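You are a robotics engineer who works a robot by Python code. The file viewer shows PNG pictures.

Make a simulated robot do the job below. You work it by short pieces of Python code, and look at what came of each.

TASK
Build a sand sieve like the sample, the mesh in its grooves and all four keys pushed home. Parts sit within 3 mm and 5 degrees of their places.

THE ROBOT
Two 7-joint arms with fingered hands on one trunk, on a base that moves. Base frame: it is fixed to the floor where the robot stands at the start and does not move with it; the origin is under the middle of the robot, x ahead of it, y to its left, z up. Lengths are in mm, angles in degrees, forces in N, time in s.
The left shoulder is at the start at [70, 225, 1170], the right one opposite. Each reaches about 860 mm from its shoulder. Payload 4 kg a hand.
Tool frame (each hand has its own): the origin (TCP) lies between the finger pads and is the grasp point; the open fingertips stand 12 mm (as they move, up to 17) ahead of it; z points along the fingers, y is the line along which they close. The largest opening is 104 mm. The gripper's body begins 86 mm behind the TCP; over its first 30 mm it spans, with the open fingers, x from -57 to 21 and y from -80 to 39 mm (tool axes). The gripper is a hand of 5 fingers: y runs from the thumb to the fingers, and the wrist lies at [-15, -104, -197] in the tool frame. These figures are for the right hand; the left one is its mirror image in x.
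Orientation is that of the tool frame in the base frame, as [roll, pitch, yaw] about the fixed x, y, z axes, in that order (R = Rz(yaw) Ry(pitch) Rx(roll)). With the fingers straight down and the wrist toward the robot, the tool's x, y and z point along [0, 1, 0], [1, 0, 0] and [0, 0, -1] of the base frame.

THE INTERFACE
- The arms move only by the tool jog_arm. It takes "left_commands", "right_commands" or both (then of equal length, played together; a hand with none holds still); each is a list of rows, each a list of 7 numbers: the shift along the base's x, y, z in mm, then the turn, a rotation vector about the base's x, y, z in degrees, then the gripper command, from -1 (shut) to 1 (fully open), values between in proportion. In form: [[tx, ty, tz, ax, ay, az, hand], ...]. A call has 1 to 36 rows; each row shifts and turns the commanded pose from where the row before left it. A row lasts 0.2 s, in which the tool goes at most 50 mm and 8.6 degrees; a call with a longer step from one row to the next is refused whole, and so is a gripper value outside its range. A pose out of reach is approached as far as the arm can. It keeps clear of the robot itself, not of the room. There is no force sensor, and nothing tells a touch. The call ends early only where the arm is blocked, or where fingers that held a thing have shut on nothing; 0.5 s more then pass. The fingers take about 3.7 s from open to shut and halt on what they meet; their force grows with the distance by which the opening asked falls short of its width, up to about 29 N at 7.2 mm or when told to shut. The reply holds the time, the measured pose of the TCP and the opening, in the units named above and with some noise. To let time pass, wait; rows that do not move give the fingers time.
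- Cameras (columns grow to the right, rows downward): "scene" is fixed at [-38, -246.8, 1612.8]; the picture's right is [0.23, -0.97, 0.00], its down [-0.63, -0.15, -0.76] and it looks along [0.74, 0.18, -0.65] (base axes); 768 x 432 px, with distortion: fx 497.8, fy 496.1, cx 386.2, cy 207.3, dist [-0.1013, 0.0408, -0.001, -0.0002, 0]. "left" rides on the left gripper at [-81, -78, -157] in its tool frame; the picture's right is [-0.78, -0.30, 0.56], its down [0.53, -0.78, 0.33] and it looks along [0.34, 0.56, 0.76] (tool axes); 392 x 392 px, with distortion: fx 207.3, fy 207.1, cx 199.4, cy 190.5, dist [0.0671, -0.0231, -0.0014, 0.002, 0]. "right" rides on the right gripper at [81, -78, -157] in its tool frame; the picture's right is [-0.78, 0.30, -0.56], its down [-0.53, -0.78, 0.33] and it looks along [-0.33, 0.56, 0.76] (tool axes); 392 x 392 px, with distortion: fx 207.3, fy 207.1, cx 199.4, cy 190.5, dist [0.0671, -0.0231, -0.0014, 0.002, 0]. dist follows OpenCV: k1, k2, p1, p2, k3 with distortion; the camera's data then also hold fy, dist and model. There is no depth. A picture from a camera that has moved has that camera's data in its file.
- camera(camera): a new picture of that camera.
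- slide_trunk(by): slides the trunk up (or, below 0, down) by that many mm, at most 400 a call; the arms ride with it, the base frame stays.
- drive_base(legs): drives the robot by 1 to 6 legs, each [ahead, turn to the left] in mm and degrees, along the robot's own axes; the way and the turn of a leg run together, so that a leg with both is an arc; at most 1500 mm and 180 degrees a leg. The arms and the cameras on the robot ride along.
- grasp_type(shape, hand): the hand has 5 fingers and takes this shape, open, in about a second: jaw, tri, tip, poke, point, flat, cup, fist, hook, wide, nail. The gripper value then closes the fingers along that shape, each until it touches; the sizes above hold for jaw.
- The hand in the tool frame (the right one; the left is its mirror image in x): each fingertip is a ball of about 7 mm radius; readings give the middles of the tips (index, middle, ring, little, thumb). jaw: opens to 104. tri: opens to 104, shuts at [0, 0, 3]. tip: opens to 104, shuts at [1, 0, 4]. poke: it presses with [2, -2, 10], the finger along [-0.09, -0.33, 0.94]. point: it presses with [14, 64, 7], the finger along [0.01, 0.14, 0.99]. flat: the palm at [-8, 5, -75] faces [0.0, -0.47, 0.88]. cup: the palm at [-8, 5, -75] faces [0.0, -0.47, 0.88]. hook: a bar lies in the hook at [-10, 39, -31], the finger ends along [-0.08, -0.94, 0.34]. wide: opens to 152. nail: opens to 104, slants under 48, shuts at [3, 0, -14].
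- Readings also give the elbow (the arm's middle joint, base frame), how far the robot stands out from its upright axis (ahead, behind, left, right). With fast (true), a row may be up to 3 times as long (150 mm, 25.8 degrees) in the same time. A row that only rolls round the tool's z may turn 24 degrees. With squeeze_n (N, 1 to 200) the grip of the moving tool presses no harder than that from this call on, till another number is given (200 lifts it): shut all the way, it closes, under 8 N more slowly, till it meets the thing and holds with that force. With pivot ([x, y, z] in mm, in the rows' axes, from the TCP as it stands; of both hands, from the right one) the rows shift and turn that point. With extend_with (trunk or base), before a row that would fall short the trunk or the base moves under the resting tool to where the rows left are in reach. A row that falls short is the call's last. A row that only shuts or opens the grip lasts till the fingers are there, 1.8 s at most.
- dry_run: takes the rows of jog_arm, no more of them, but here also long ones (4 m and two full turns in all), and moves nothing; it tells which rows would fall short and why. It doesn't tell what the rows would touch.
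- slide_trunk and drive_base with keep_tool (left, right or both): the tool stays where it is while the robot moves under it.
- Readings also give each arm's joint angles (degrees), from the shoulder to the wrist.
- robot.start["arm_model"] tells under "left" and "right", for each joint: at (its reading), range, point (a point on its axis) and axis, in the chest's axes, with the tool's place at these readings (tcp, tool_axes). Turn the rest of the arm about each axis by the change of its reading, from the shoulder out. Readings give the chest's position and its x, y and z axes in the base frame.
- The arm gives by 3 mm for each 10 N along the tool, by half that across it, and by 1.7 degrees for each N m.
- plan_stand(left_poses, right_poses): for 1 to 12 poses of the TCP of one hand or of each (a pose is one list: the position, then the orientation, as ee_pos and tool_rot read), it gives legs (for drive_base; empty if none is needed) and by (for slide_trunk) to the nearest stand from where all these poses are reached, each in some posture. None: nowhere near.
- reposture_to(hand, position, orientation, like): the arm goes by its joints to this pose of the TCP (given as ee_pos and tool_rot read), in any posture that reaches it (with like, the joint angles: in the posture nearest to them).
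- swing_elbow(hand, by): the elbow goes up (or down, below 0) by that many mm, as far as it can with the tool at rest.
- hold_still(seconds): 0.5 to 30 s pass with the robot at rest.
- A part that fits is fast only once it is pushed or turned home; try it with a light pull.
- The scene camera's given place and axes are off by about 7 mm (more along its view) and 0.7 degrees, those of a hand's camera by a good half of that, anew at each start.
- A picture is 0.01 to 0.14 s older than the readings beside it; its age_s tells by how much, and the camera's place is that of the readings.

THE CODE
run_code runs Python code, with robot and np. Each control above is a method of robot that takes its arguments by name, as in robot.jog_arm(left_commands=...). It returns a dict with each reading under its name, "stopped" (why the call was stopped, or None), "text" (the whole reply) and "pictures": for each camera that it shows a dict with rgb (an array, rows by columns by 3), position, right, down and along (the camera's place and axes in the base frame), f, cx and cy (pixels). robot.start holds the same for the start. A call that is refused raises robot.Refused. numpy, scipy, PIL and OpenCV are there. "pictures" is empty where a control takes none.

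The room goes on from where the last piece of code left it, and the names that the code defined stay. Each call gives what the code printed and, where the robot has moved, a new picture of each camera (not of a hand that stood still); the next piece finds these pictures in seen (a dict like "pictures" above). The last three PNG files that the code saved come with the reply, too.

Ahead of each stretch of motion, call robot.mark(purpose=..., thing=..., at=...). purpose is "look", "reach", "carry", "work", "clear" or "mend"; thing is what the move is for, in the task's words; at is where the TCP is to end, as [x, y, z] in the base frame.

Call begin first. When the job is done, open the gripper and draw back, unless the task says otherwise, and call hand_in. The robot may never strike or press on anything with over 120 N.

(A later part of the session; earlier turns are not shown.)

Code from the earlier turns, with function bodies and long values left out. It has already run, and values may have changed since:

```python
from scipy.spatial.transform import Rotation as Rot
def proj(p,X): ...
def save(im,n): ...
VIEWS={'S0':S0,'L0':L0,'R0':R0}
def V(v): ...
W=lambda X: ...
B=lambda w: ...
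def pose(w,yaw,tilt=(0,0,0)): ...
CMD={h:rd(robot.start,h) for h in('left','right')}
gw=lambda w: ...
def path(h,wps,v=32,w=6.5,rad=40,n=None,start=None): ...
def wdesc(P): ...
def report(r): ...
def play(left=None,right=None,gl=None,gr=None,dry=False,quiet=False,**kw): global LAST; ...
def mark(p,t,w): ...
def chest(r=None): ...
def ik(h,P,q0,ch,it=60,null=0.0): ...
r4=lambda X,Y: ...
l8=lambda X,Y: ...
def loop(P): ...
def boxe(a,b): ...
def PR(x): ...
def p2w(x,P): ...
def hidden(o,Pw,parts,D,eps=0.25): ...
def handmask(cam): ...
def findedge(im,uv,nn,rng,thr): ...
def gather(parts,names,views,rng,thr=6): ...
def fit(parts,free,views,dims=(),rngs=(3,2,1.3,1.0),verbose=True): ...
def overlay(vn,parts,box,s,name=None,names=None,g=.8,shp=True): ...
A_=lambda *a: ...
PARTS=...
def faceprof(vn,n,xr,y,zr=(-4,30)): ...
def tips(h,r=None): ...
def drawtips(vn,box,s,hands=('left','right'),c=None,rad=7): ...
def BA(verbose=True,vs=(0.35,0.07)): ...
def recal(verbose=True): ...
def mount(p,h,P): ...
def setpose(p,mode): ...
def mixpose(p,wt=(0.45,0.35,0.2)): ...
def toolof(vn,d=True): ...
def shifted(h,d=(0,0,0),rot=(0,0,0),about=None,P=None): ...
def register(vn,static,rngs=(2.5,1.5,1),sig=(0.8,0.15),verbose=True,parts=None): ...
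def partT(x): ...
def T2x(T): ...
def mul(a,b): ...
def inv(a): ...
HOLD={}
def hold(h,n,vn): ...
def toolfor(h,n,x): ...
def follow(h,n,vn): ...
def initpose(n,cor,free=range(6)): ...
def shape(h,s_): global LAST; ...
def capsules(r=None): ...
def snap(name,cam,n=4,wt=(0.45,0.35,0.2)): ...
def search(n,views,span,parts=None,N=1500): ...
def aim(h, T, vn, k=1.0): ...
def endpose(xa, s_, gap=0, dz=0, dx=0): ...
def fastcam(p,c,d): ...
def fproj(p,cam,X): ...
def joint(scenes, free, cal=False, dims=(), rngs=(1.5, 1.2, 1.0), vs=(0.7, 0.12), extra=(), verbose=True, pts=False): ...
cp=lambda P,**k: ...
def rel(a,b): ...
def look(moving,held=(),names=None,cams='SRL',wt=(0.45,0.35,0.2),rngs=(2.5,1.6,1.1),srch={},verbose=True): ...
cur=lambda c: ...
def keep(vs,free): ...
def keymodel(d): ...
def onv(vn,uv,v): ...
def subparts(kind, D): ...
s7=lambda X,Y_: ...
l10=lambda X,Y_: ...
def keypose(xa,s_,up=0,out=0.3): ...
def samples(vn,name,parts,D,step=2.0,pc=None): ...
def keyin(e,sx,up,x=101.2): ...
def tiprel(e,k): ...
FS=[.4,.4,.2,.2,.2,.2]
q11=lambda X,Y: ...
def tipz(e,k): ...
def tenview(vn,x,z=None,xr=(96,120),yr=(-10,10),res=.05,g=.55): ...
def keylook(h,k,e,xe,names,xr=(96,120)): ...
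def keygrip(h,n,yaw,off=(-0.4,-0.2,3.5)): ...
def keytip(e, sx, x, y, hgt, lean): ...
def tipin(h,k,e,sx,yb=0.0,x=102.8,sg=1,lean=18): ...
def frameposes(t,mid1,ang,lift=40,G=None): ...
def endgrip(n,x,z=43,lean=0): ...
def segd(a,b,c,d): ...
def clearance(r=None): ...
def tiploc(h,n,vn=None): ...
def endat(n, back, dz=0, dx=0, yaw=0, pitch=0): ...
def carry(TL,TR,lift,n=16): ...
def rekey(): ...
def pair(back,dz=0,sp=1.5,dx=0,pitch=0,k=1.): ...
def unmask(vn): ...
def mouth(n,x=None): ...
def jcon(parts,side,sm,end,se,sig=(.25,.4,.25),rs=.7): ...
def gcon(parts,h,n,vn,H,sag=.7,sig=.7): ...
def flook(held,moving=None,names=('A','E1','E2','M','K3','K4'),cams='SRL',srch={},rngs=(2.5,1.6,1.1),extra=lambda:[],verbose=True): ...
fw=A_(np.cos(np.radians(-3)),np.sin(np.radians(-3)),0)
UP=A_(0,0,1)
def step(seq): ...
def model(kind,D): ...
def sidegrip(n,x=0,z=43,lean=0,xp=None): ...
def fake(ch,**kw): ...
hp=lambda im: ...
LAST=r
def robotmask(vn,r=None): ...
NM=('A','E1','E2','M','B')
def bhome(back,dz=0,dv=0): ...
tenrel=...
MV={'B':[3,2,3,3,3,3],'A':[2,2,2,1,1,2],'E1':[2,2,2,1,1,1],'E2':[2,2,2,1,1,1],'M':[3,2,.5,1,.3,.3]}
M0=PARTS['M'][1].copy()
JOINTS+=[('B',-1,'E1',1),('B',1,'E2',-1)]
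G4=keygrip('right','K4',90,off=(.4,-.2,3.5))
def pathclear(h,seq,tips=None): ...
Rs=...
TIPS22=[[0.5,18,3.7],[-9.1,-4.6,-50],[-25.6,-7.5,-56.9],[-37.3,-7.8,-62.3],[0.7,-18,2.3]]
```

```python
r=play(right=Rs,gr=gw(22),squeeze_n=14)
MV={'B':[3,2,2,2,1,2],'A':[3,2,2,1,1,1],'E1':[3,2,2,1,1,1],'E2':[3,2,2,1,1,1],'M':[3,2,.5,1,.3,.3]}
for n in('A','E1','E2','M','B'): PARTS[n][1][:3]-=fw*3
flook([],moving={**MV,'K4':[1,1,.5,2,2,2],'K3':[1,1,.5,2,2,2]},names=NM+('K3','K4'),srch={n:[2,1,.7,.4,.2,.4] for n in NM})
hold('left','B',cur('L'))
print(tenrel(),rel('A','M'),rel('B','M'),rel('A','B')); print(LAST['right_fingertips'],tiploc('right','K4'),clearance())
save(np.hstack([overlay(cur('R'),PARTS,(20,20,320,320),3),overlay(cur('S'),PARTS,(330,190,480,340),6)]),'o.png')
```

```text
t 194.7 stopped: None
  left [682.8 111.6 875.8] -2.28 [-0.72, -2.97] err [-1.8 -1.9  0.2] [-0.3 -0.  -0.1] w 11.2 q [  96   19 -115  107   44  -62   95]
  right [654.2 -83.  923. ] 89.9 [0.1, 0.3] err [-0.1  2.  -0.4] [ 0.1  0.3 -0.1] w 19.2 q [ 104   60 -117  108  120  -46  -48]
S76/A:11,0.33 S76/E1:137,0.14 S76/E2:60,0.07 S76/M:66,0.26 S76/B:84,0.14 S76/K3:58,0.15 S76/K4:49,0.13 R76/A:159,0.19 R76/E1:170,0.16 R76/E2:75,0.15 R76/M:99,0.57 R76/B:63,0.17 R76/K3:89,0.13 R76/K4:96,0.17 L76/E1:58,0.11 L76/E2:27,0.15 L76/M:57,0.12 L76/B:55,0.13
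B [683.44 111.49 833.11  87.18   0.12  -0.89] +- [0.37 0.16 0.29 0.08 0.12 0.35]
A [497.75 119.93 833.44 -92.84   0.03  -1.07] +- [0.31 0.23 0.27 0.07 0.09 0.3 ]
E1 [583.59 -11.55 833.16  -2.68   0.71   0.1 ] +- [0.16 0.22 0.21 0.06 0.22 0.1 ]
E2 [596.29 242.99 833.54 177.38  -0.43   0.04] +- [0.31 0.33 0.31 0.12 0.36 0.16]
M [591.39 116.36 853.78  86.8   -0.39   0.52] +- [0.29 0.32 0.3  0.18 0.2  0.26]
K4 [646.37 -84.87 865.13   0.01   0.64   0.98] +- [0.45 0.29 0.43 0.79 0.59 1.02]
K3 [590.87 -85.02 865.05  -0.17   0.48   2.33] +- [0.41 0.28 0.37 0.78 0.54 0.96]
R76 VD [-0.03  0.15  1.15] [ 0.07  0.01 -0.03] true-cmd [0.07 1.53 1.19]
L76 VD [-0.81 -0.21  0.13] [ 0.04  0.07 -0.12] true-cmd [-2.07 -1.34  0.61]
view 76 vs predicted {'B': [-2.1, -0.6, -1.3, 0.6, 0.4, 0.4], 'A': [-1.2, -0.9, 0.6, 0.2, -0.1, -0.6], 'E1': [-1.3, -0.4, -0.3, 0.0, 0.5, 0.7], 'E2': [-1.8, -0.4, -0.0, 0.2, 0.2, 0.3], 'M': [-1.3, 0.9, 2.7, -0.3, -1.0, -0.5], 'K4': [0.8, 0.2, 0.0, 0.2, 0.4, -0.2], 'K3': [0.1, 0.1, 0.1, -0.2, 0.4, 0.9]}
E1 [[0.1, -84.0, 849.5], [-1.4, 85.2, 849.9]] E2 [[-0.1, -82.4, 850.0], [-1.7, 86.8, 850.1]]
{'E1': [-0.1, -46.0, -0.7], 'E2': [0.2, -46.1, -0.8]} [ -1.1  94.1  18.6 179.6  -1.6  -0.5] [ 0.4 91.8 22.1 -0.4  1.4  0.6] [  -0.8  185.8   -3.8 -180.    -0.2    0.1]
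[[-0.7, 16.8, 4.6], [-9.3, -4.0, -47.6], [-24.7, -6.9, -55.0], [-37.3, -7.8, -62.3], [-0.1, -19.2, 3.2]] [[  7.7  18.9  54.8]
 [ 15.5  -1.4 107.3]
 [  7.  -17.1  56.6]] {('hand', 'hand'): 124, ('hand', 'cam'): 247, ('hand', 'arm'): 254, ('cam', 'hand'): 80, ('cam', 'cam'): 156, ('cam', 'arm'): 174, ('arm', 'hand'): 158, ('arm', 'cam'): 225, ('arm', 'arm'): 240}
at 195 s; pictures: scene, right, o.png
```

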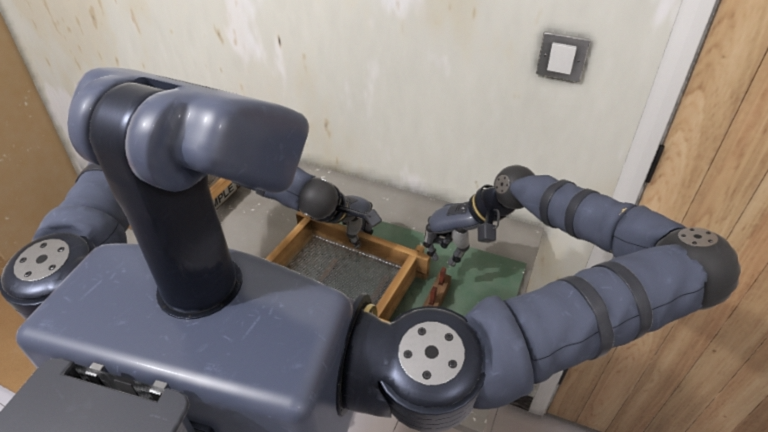

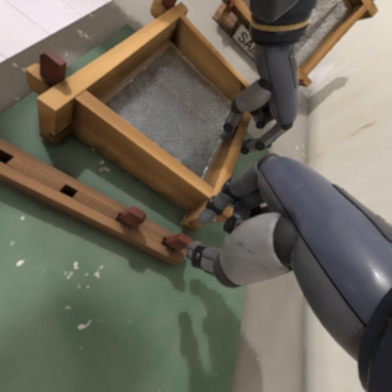

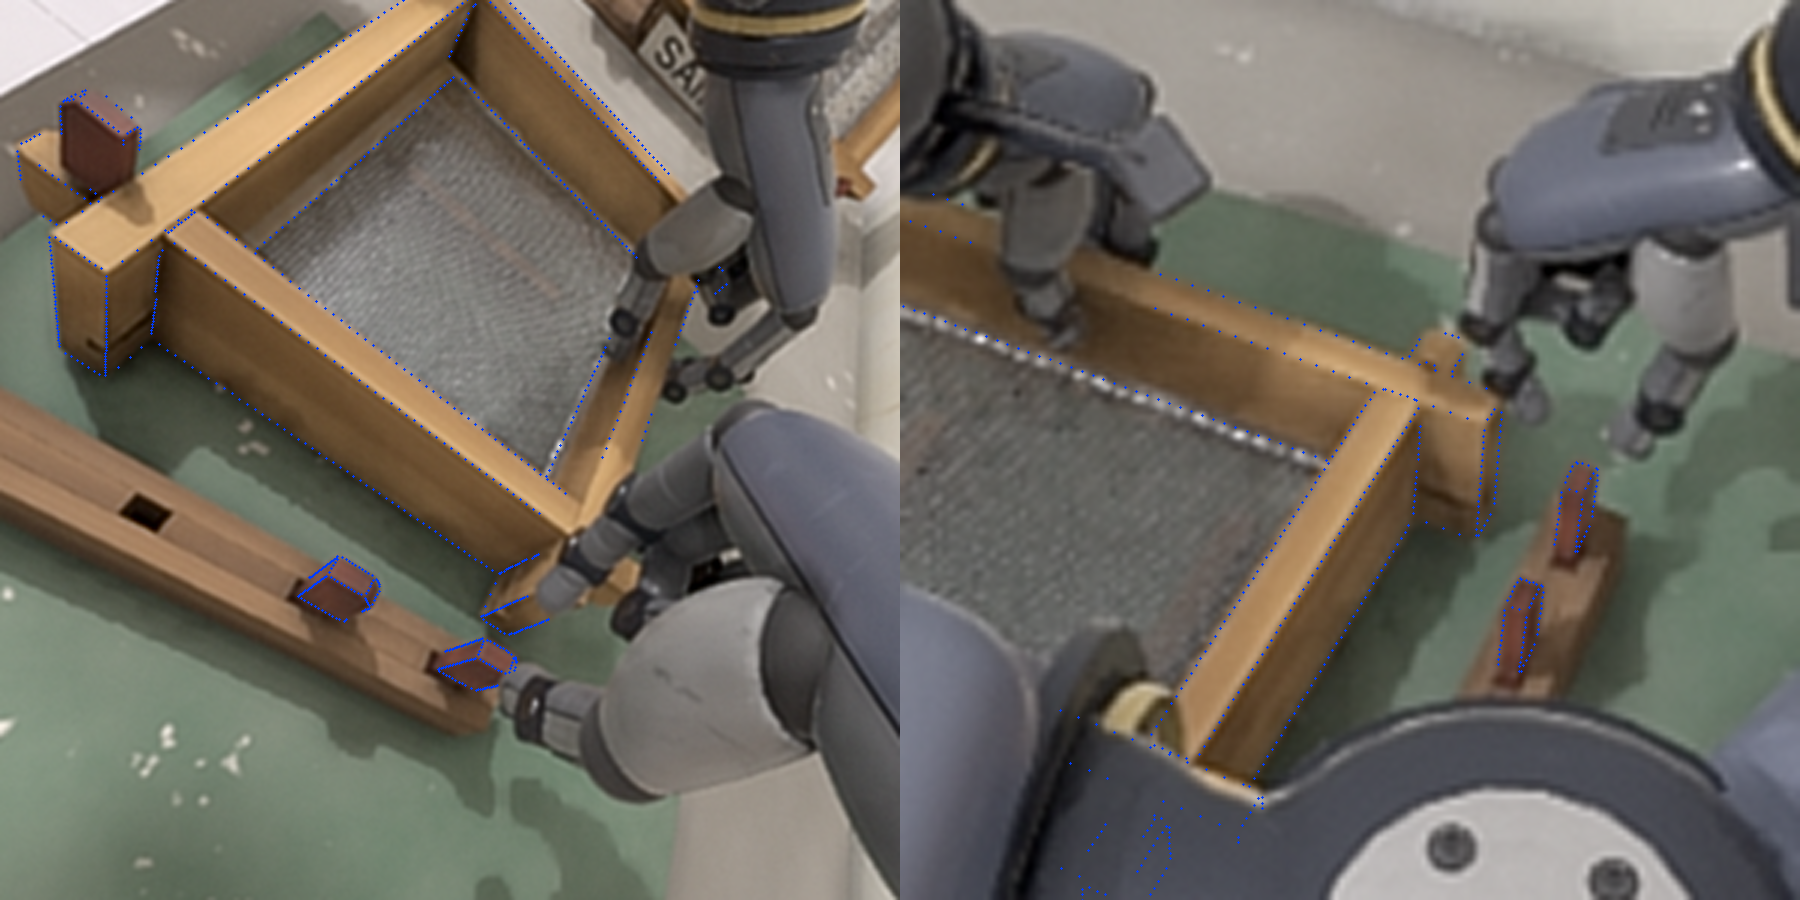

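```python
PARTS['M'][1][:]=(590.6,115.6,851.2,87.2,0,0)
G4=keygrip('right','K4',90,off=(-.3,-1.2,3.8)); TR=aim('right',G4,cur('R'))
r=play(right=path('right',[TR],v=14))
look({'K4':[1,1,.5,2,2,2]},names=['A','E1','B','K3','K4'],cams='SR'); print(tiploc('right','K4')[[0,2]])
r=play(right=[CMD['right']],gr=-1,squeeze_n=14)
look({'K4':[1,1,.5,4,4,3]},names=['A','E1','B','K3','K4'],cams='SR'); print(tiploc('right','K4')[[0,2]],LAST['right_fingertips'])
save(np.hstack([overlay(cur('R'),PARTS,(160,180,250,280),9),overlay(cur('S'),PARTS,(410,240,480,300),15)]),'o.png')
```

```text
t 196.0 stopped: None
  left [682.7 111.7 875.6] -2.28 [-0.72, -2.97] err [-1.8 -1.8  0. ] [-0.3 -0.  -0.1] w 11.2 q [  96   19 -115  107   44  -62   95]
  right [655.3 -85.  888.2] 89.9 [0.1, 0.3] err [ 1.2  0.4 -0.4] [ 0.2  0.5 -0.2] w 19.2 q [  99   60 -117  107  119  -42  -50]
S77/A:4,0.42 S77/E1:132,0.14 S77/B:70,0.17 S77/K3:59,0.20 S77/K4:49,0.15 R77/A:113,0.17 R77/E1:165,0.18 R77/B:45,0.15 R77/K3:119,0.12 R77/K4:113,0.25
K4 [646.13 -85.01 864.76  -0.46   0.33   1.01] +- [0.38 0.26 0.39 0.68 0.51 0.93]
R77 VD [0.52 0.45 0.96] [ 0.13  0.06 -0.13] true-cmd [1.01 1.11 1.19]
view 77 vs predicted {'K4': [-0.2, -0.1, -0.4, -0.5, -0.3, 0.0]}
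[[  8.4  18.9  20.6]
 [  8.8 -18.3  22.1]]
t 197.5 stopped: None
  left [682.3 111.3 876.3] -2.29 [-0.62, -2.98] err [-2.2 -2.3  0.7] [-0.2 -0.  -0.1] w 12.0 q [  96   19 -115  107   44  -62   95]
  right [653.9 -85.6 888.4] 90.1 [-0.3, 0.3] err [-0.2 -0.2 -0.2] [-0.2  0.5 -0. ] w 1.9 q [  99   59 -117  107  118  -42  -50]
S78/A:4,0.44 S78/E1:136,0.35 S78/B:79,0.15 S78/K3:57,0.19 S78/K4:42,0.21 R78/A:121,0.21 R78/E1:168,0.37 R78/B:37,0.17 R78/K3:122,0.15 R78/K4:98,0.26
K4 [645.8  -85.05 864.71   7.29  -0.15   1.31] +- [0.47 0.29 0.42 1.37 0.69 1.35]
R78 VD [0.73 0.28 0.81] [ 0.24  0.06 -0.38] true-cmd [1.07 0.68 1.11]
view 78 vs predicted {'K4': [-0.3, -0.0, -0.0, 7.8, -0.5, 0.3]}
[[  7.    6.5  21.9]
 [  9.4 -10.2  23. ]] [[2.8, 7.1, 3.3], [-9.3, -3.4, -52.9], [-24.6, -7.2, -60.7], [-35.9, -7.2, -66.8], [-1.8, -9.2, 2.2]]
at 197 s; pictures: scene, right, o.png
```

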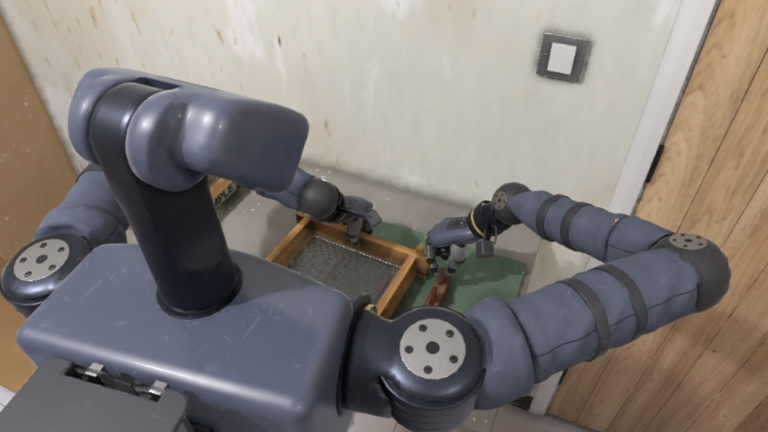

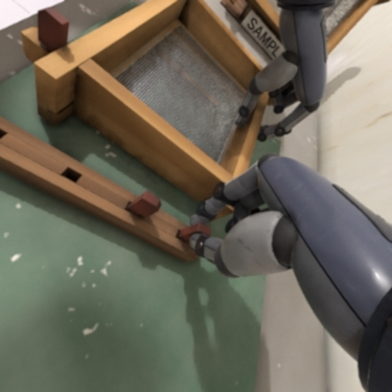

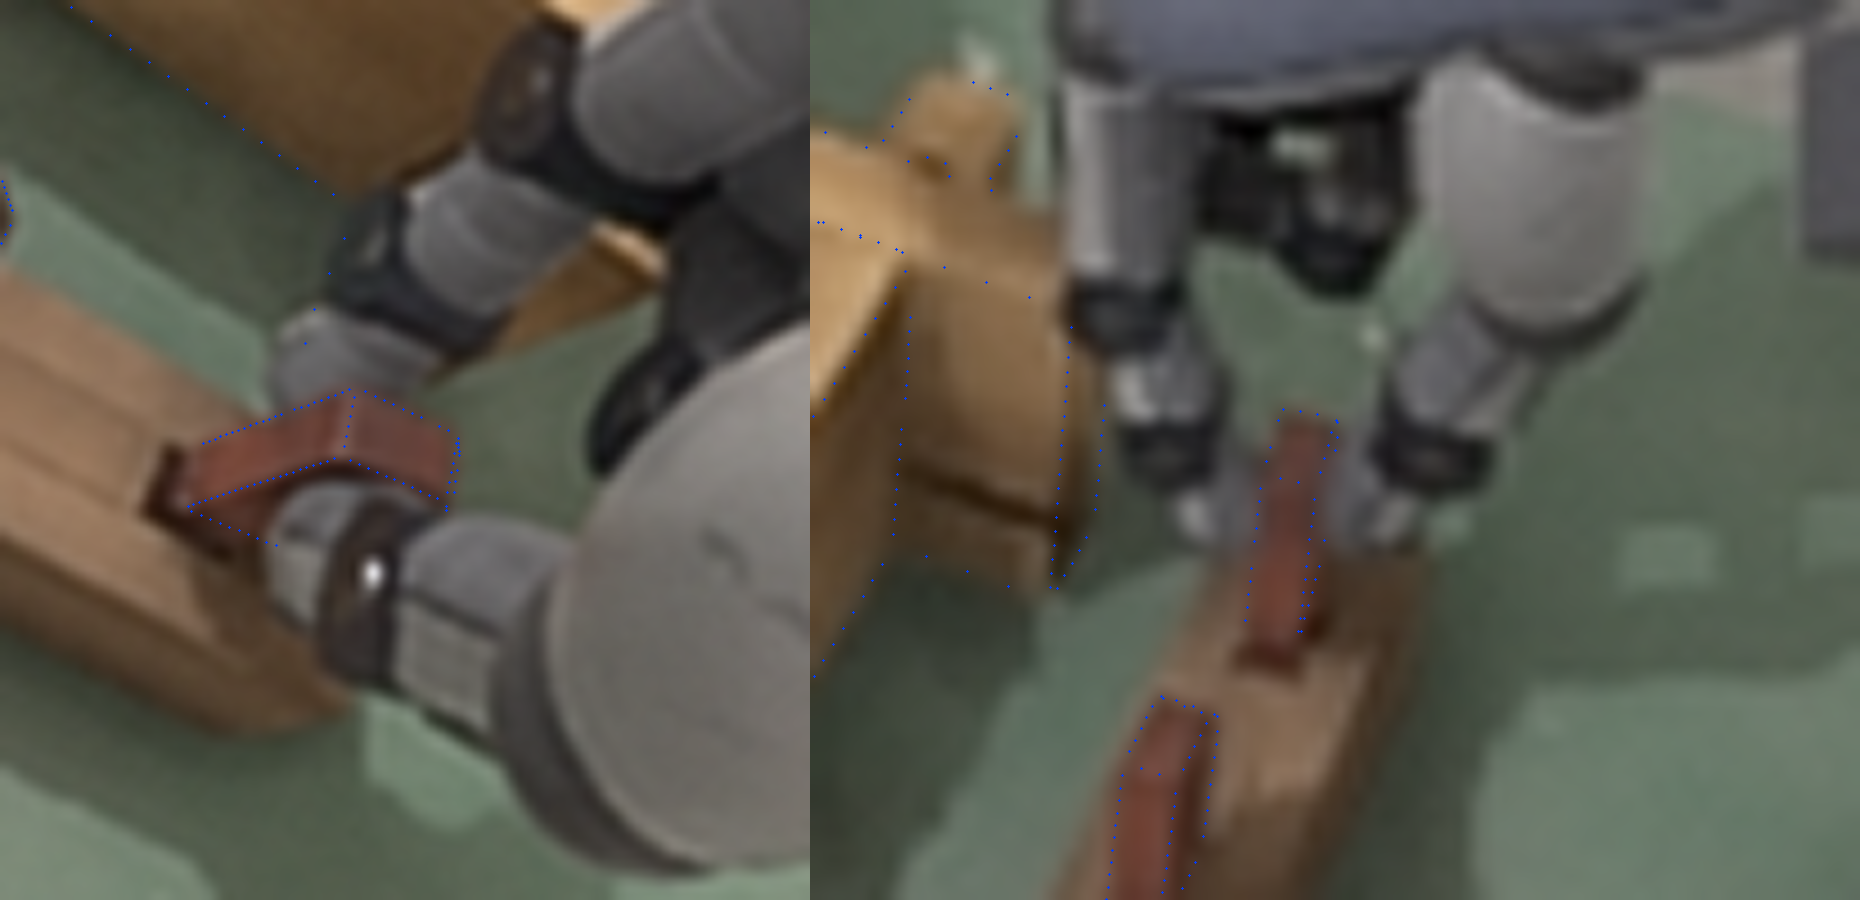

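```python
PARTS['K4']=('keyh',PARTS['K4'][1]); hold('right','K4',cur('R'))
mark('carry','third key',W(toolfor('right','K4',keyin('E1',1,-.8))[0]))
TR=aim('right',toolfor('right','K4',keytip('E1',1,106,-1,17,0)),cur('R')); TR=shifted('right',rot=(0,0,-2),P=TR); print(wdesc(TR))
Rs=path('right',[shifted('right',(0,0,32),(0,0,-4))],n=4)
Rs+=path('right',[shifted('right',(8,4,68),(0,0,-7)),TR],start=Rs[-1],v=22,rad=20)
r=play(right=Rs)
MV={'B':[3,2,1,2,1,1],'A':[3,2,1,1,1,1],'E1':[3,2,1,1,1,1],'E2':[3,2,1,1,1,1],'M':[3,2,.3,1,.2,.2]}
flook([('right','K4')],moving={**MV,'K4':[1.5,1.5,.7,8,5,4]},names=NM+('K3','K4'),srch={'K4':[1,1,.5,5,3,2],'E1':[1,1,.3,.3,.2,.2],'B':[1,1,.3,.3,.2,.2]})
print(tiprel('E1','K4'),rel('E1','K4'),tiploc('right','K4')[[0,2]],LAST['right_fingertips'],tenrel())
def kshow(k,cams='RLS',r_=(36,36,24)):
    o=[]
    for c,rr_ in zip(cams,r_):
        u,v=np.round(proj(V(cur(c)),B(p2w(PARTS[k][1],(4,0,-8))))[0]).astype(int); h_,w_=VIEWS[cur(c)]['rgb'].shape[:2]; u=np.clip(u,rr_,w_-rr_); v=np.clip(v,rr_,h_-rr_); bx=(u-rr_,v-rr_,u+rr_,v+rr_)
        o.append(np.vstack([overlay(cur(c),PARTS,bx,288/rr_,names=nm,g=.65) for nm in([],None)]))
    save(np.hstack(o),'o.png')
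kshow('K4')
```

```text
(array([697.3, -21. , 955.7]), np.float64(78.12), [0.5, -1.41])
t 200.2 stopped: None
  left [682.6 111.5 876. ] -2.28 [-0.72, -2.97] err [-1.9 -2.1  0.4] [-0.3 -0.  -0.1] w 11.5 q [  96   19 -115  107   44  -62   95]
  right [697.8 -20.1 956.4] 78.21 [0.52, -1.44] err [0.5 0.9 0.7] [ 0.  -0.   0.1] w 0.5 q [ 108   49 -117  104  114  -39  -27]
S79/A:9,0.14 S79/E1:136,0.09 S79/E2:59,0.07 S79/M:71,0.56 S79/B:92,0.13 S79/K3:57,0.16 S79/K4:44,0.46 R79/A:38,0.11 R79/E1:154,0.16 R79/E2:3,0.31 R79/M:68,0.43 R79/B:118,0.21 R79/K3:88,0.32 R79/K4:76,0.39 L79/E1:60,0.12 L79/E2:27,0.26 L79/M:58,0.12 L79/B:55,0.12 L79/K4:73,0.20
B [683.49 112.   833.15  87.21   0.24  -1.17] +- [0.38 0.15 0.29 0.09 0.12 0.34]
A [497.09 121.07 832.86 -92.87   0.14  -0.24] +- [0.57 0.29 0.35 0.11 0.14 0.55]
E1 [583.63 -10.86 832.58  -2.83   0.53  -0.09] +- [0.2  0.18 0.29 0.07 0.16 0.11]
E2 [596.27 243.8  833.51 177.18  -0.27  -0.18] +- [0.41 0.35 0.31 0.13 0.38 0.22]
M [590.11 115.82 851.05  86.99   0.08  -0.01] +- [0.24 0.27 0.23 0.16 0.17 0.18]
K4 [692.11 -24.03 929.93  27.03  -0.67   0.24] +- [0.22 0.11 0.24 0.51 0.18 0.33]
R79 VD [ 0.48  0.37 -0.08] [ 0.08 -0.09  0.05] true-cmd [1.08 1.43 0.39]
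L79 VD [-1.24  0.45  0.53] [-0.09  0.12 -0.15] true-cmd [-2.64 -1.1   0.8 ]
view 79 vs predicted {'B': [0.1, 0.5, 0.0, 0.0, 0.1, -0.3], 'A': [-0.7, 1.1, -0.6, -0.0, 0.1, 0.8], 'E1': [0.0, 0.7, -0.6, -0.1, -0.2, -0.2], 'E2': [-0.0, 0.8, -0.0, -0.2, 0.2, -0.2], 'M': [-0.5, 0.2, -0.1, -0.2, 0.1, -0.0], 'K4': [3.0, -5.6, -0.8, 31.3, -1.2, 0.4]}
E1 [[1.0, -84.7, 849.2], [0.5, 84.4, 849.0]] E2 [[0.8, -84.0, 850.3], [0.2, 85.2, 849.7]]
[[109.   -7.6  65.3]
 [109.1  -6.9  97.3]
 [116.2  -2.3 127.8]] [109.1  -6.9  97.3  29.9  -1.2   0.3] [[10.9  7.3 22.6]
 [ 0.3 -5.  23.8]] [[1.4, 7.1, 3.8], [-8.7, -3.0, -58.9], [-25.1, -3.0, -65.7], [-37.4, -6.0, -70.2], [1.9, -9.1, 2.2]] {'E1': [-0.1, -46.0, -0.7], 'E2': [-0.0, -46.1, -0.8]}
at 200 s; pictures: scene, right, o.png
```

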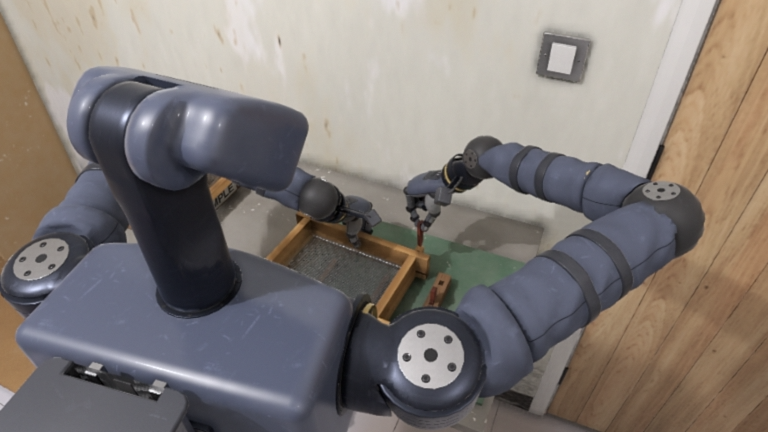

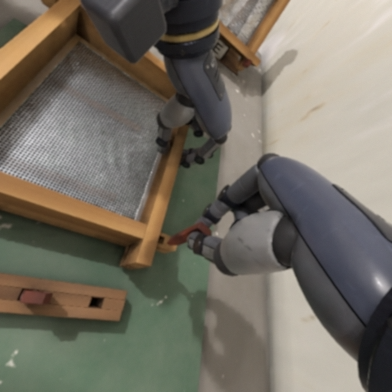

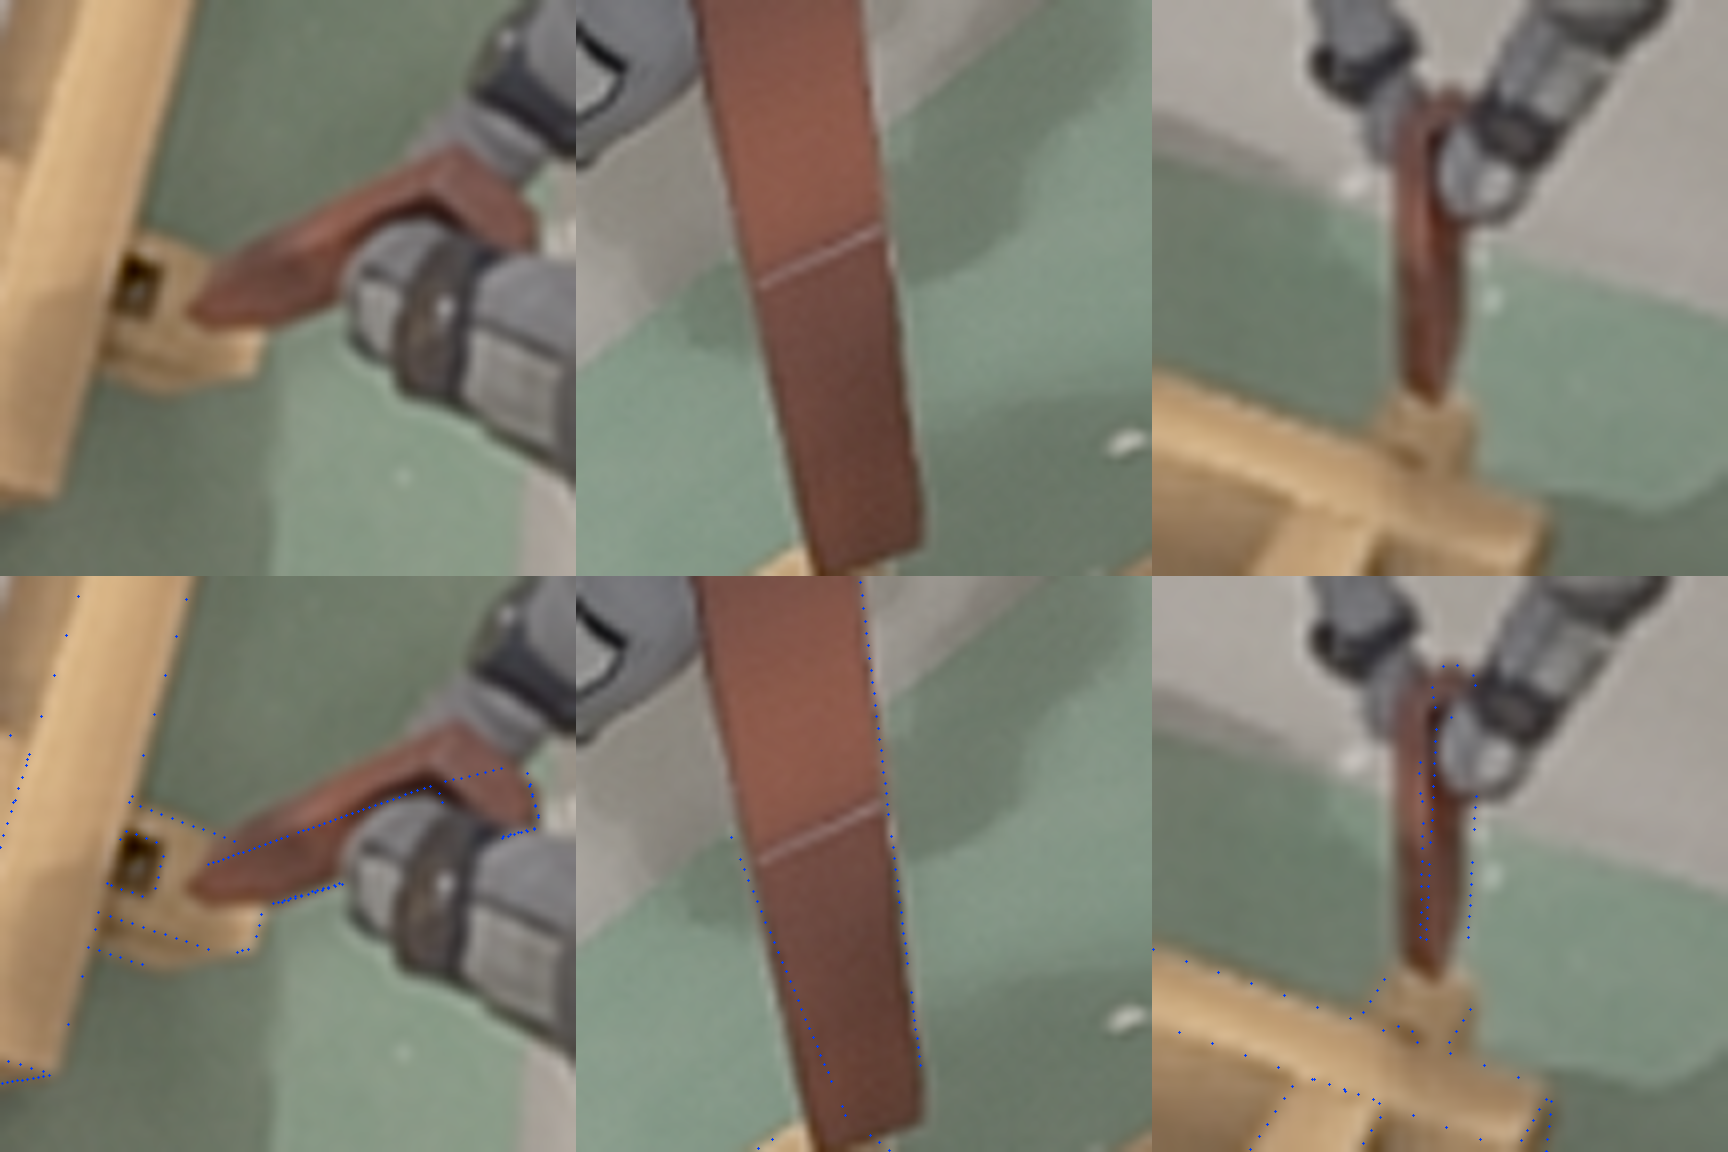

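```python
vs=[cur(c) for c in 'SRL']
T=toolof(cur('R')); c=W(T[0]+T[1].apply([1.6,-1,3])); x=A_(0,0,0,-13,0,0); x[:3]=c-PR(x)@A_(8.2,0,22.4); PARTS['K4'][1][:]=x; print(x)
for i in range(2): search('K4',vs,[.8,.8,.6,3,2,2],N=2500)
joint({v:(PARTS,['A','E1','E2','B','K3','K4']) for v in vs},[(PARTS['K4'][1],[1.5,1.5,1,6,4,4]),(PARTS['E1'][1],FS),(PARTS['B'][1],FS)],rngs=(2.5,1.6,1.1))
print(tiprel('E1','K4'),rel('E1','K4'),tiploc('right','K4')[[0,2]])
kshow('K4',r_=(36,72,24))
```

```text
[688.7 -18.4 930.7 -13.    0.    0. ]
S79/A:9,0.16 S79/E1:137,0.10 S79/E2:60,0.07 S79/B:90,0.13 S79/K3:57,0.16 S79/K4:55,0.21 R79/A:38,0.11 R79/E1:155,0.19 R79/E2:3,0.24 R79/B:116,0.17 R79/K3:90,0.34 R79/K4:123,0.21 L79/E1:60,0.12 L79/E2:27,0.21 L79/B:54,0.11 L79/K4:161,0.21
K4 [691.29 -17.22 931.53 -22.81  -2.22  -3.03] +- [0.18 0.1  0.19 0.31 0.16 0.3 ]
E1 [583.53 -10.85 832.62  -2.81   0.55  -0.1 ] +- [0.15 0.14 0.17 0.06 0.13 0.1 ]
B [683.43 112.09 833.12  87.26   0.32  -1.18] +- [0.23 0.14 0.18 0.09 0.12 0.17]
R79 VD [0.5  0.51 0.04] [ 0.04 -0.09  0.04] true-cmd [1.09 1.48 0.47]
L79 VD [-1.19  0.02  0.19] [ 0.02  0.08 -0.14] true-cmd [-2.52 -1.21  0.65]
[[109.8  -1.6  66.9]
 [108.1  -0.1  98.8]
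 [113.9  -1.4 129.8]] [108.1  -0.1  98.8 -20.   -2.6  -3.1] [[ 6.2  7.1 20.7]
 [ 8.8 -9.  21.6]]
at 200 s; pictures: o.png
```

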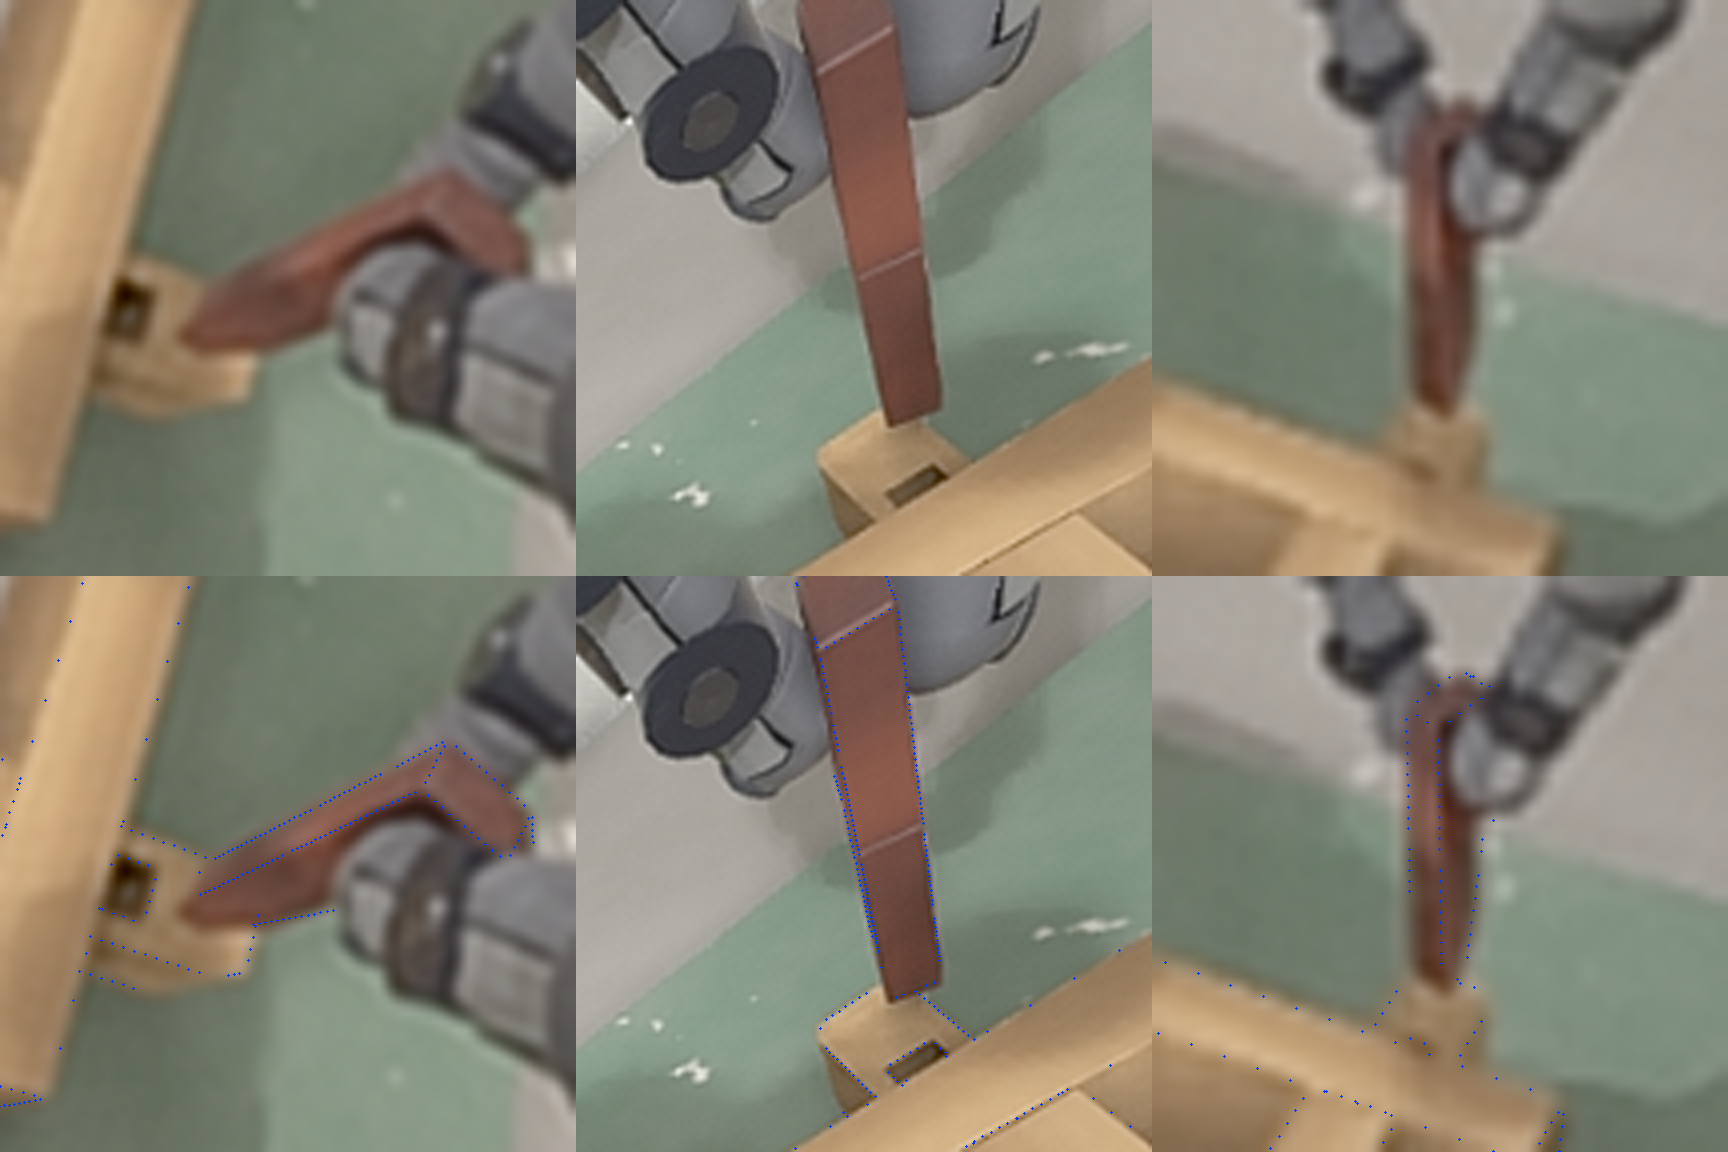

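```python
joint({v:(PARTS,['A','E1','E2','B','K3','K4']) for v in vs},[(PARTS['K4'][1],[1.5,1.5,1,6,4,4]),(PARTS['E1'][1],FS),(PARTS['B'][1],FS)],rngs=(2.5,2,1.6,1.1),dims=('SL','SA','SB'))
print(tiprel('E1','K4'),rel('E1','K4'))
hold('right','K4',cur('R'))
TR=aim('right',toolfor('right','K4',keytip('E1',1,103.5,-2,4,15)),cur('R')); print(wdesc(TR))
Rs=path('right',[TR],v=8,w=6); print(pathclear('right',Rs))
r=play(right=Rs)
def klook(h,k,e,cams='SRL'):
    flook([(h,k)],moving={**MV,k:[1.5,1.5,.7,6,4,4]},names=NM+('K3','K4'),cams=cams,srch={k:[.7,.7,.5,3,1.5,1.5]},verbose=False)
    print('tip',tiprel(e,k)[0],'key',rel(e,k),'pinch',tiploc(h,k)[[0,2]].round(1).tolist(),'true-cmd',W(toolof(cur(h[0].upper()))[0]-CMD[h][0]))
MV={n:[1,1,.7,.4,.4,.4] for n in NM}
klook('right','K4','E1'); kshow('K4',r_=(36,72,24))
```

```text
S79/A:9,0.16 S79/E1:137,0.11 S79/E2:60,0.07 S79/B:90,0.13 S79/K3:57,0.16 S79/K4:56,0.18 R79/A:38,0.12 R79/E1:154,0.18 R79/E2:3,0.26 R79/B:115,0.16 R79/K3:90,0.34 R79/K4:123,0.18 L79/E1:60,0.11 L79/E2:27,0.21 L79/B:54,0.12 L79/K4:162,0.20
K4 [691.23 -17.17 931.51 -22.84  -2.14  -2.82] +- [0.19 0.11 0.19 0.32 0.18 0.36]
E1 [583.51 -10.85 832.64  -2.8    0.56  -0.09] +- [0.15 0.14 0.17 0.06 0.13 0.1 ]
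B [683.4  112.14 833.12  87.3    0.36  -1.17] +- [0.23 0.14 0.18 0.09 0.11 0.17]
{'SL': 32.99, 'SA': 9.94, 'SB': 8.27}
R79 VD [0.49 0.52 0.04] [ 0.04 -0.09  0.04] true-cmd [1.08 1.48 0.47]
L79 VD [-1.2   0.09  0.21] [ 0.01  0.08 -0.14] true-cmd [-2.53 -1.18  0.66]
[[109.6  -1.6  65.8]
 [108.   -0.1  98.8]
 [114.   -1.4 129.8]] [108.   -0.1  98.8 -20.   -2.6  -2.9]
(array([695.3,  -5.9, 941.4]), np.float64(97.83), [-12.4, 2.93])
[68, 64, 59, 53, 48, 45, 43]
t 202.0 stopped: None
  left [682.6 111.7 876. ] -2.18 [-0.71, -2.97] err [-1.9 -1.9  0.4] [-0.3 -0.  -0. ] w 11.5 q [  96   19 -115  107   44  -62   95]
  right [696.9  -6.5 942.3] 97.88 [-12.4, 2.96] err [ 1.6 -0.6  0.9] [0. 0. 0.] w 0.2 q [ 104   36 -114   89  124  -59  -46]
view 80 vs predicted {'A': [-0.3, -0.2, 0.0, 0.0, -0.2, 0.3], 'E1': [-0.6, -0.2, 0.6, -0.1, -0.1, 0.1], 'E2': [-0.2, -0.1, -0.4, -0.0, 0.0, -0.1], 'M': [-0.4, -0.6, -0.2, 0.2, 0.0, -0.1], 'B': [-0.4, -0.4, 0.2, -0.2, -0.3, 0.0], 'K4': [2.5, -0.9, 1.2, 15.4, 0.3, -1.6]}
E1 [[1.1, -84.1, 849.8], [1.2, 85.1, 849.7]] E2 [[1.0, -84.6, 850.1], [1.0, 84.6, 849.2]]
tip [106.8  -3.9  54.5] key [105.9   4.4  86.4  15.4 -14.6  -1.6] pinch [[6.9, 7.4, 19.7], [7.6, -8.2, 19.7]] true-cmd [1.2 0.7 0.4]
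at 202 s; pictures: scene, right, o.png
```

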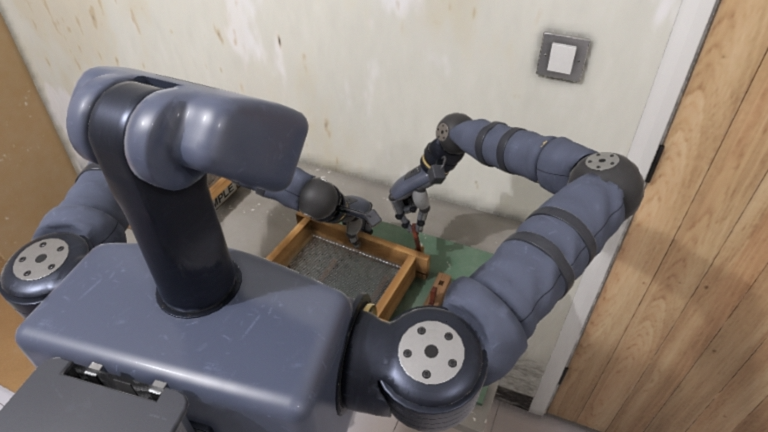

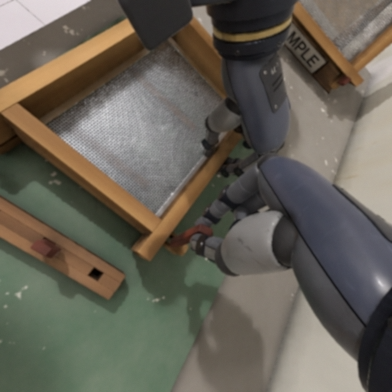

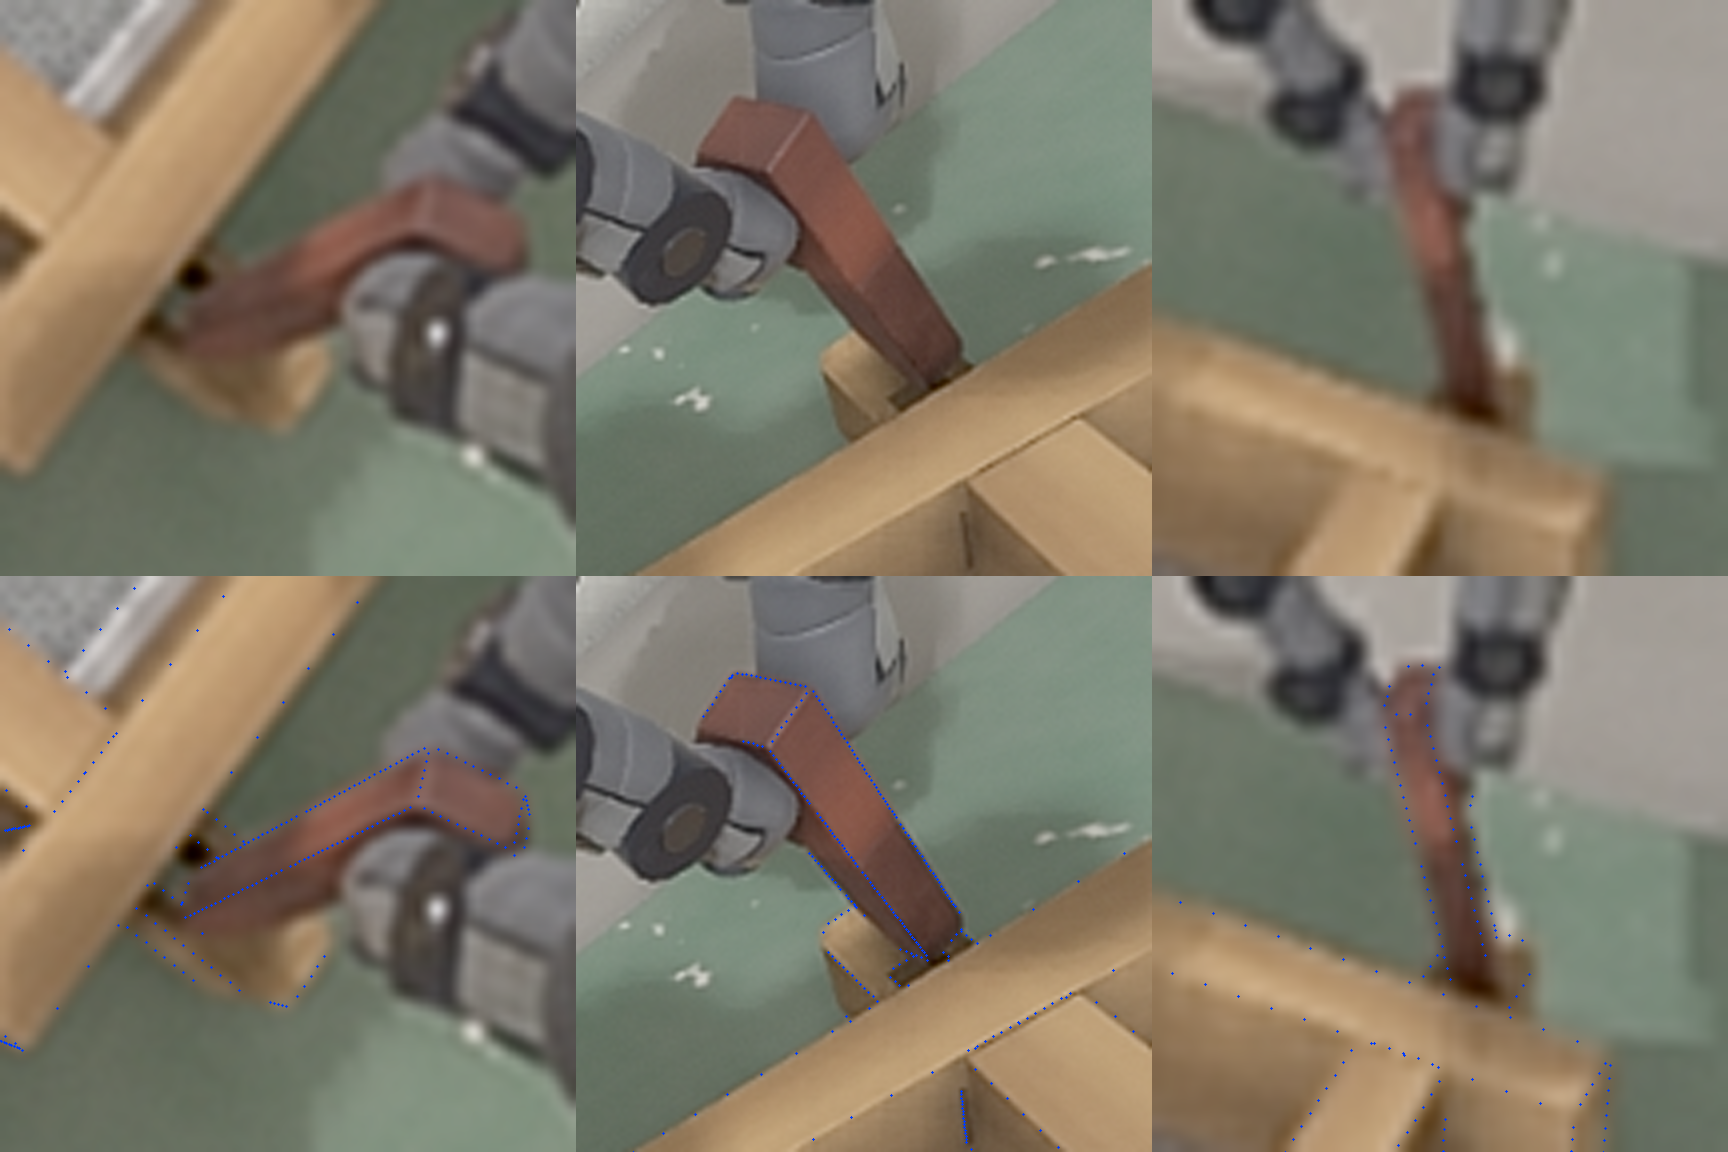

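```python
def untwist(h,k,a):
    c=A_(7.5,0,20); R=Rot.from_euler('z',-a,degrees=True); HOLD[h,k]=mul(HOLD[h,k],(c-R.apply(c),R))
untwist('right','K4',4)
TR=aim('right',toolfor('right','K4',keytip('E1',1,102.6,-1.5,3.2,15)),cur('R')); print(wdesc(TR))
r=play(right=path('right',[TR],v=4,w=5))
klook('right','K4','E1'); kshow('K4',r_=(36,72,24)); print(LAST['right_fingertips'])
```

```text
(array([692.9,  -5. , 940.1]), np.float64(86.46), [-12.05, 4.11])
t 203.3 stopped: None
  left [682.6 111.5 876. ] -2.18 [-0.71, -2.97] err [-1.9 -2.1  0.4] [-0.3 -0.  -0. ] w 11.5 q [  96   19 -115  107   44  -62   95]
  right [694.3  -4.3 942.2] 86.48 [-11.84, 4.36] err [1.4 0.7 2.1] [ 0.2  0.3 -0. ] w 0.3 q [ 107   37 -117   94  119  -53  -32]
view 81 vs predicted {'A': [-0.2, 0.3, -0.2, -0.0, 0.0, 0.0], 'E1': [0.2, -0.1, -0.3, -0.1, -0.2, -0.0], 'E2': [-0.0, 0.0, 0.0, -0.1, -0.0, -0.0], 'M': [-0.0, -0.2, -0.1, 0.1, 0.1, -0.1], 'B': [0.2, -0.2, -0.0, 0.0, 0.0, -0.1], 'K4': [2.3, 0.9, -1.1, -1.8, 0.5, -1.7]}
E1 [[1.0, -84.2, 849.6], [1.6, 85.0, 849.4]] E2 [[0.9, -84.7, 850.1], [1.5, 84.5, 849.2]]
tip [104.8   0.   52.7] key [104.    8.1  84.7  -1.7 -14.1  -1.5] pinch [[5.6, 7.2, 20.5], [7.9, -8.2, 20.6]] true-cmd [1.6 1.3 1.1]
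[[1.4, 7.1, 3.8], [-8.7, -3.0, -58.9], [-25.1, -3.0, -65.7], [-37.4, -6.0, -70.2], [-0.4, -8.4, 3.1]]
at 203 s; pictures: scene, right, o.png
```

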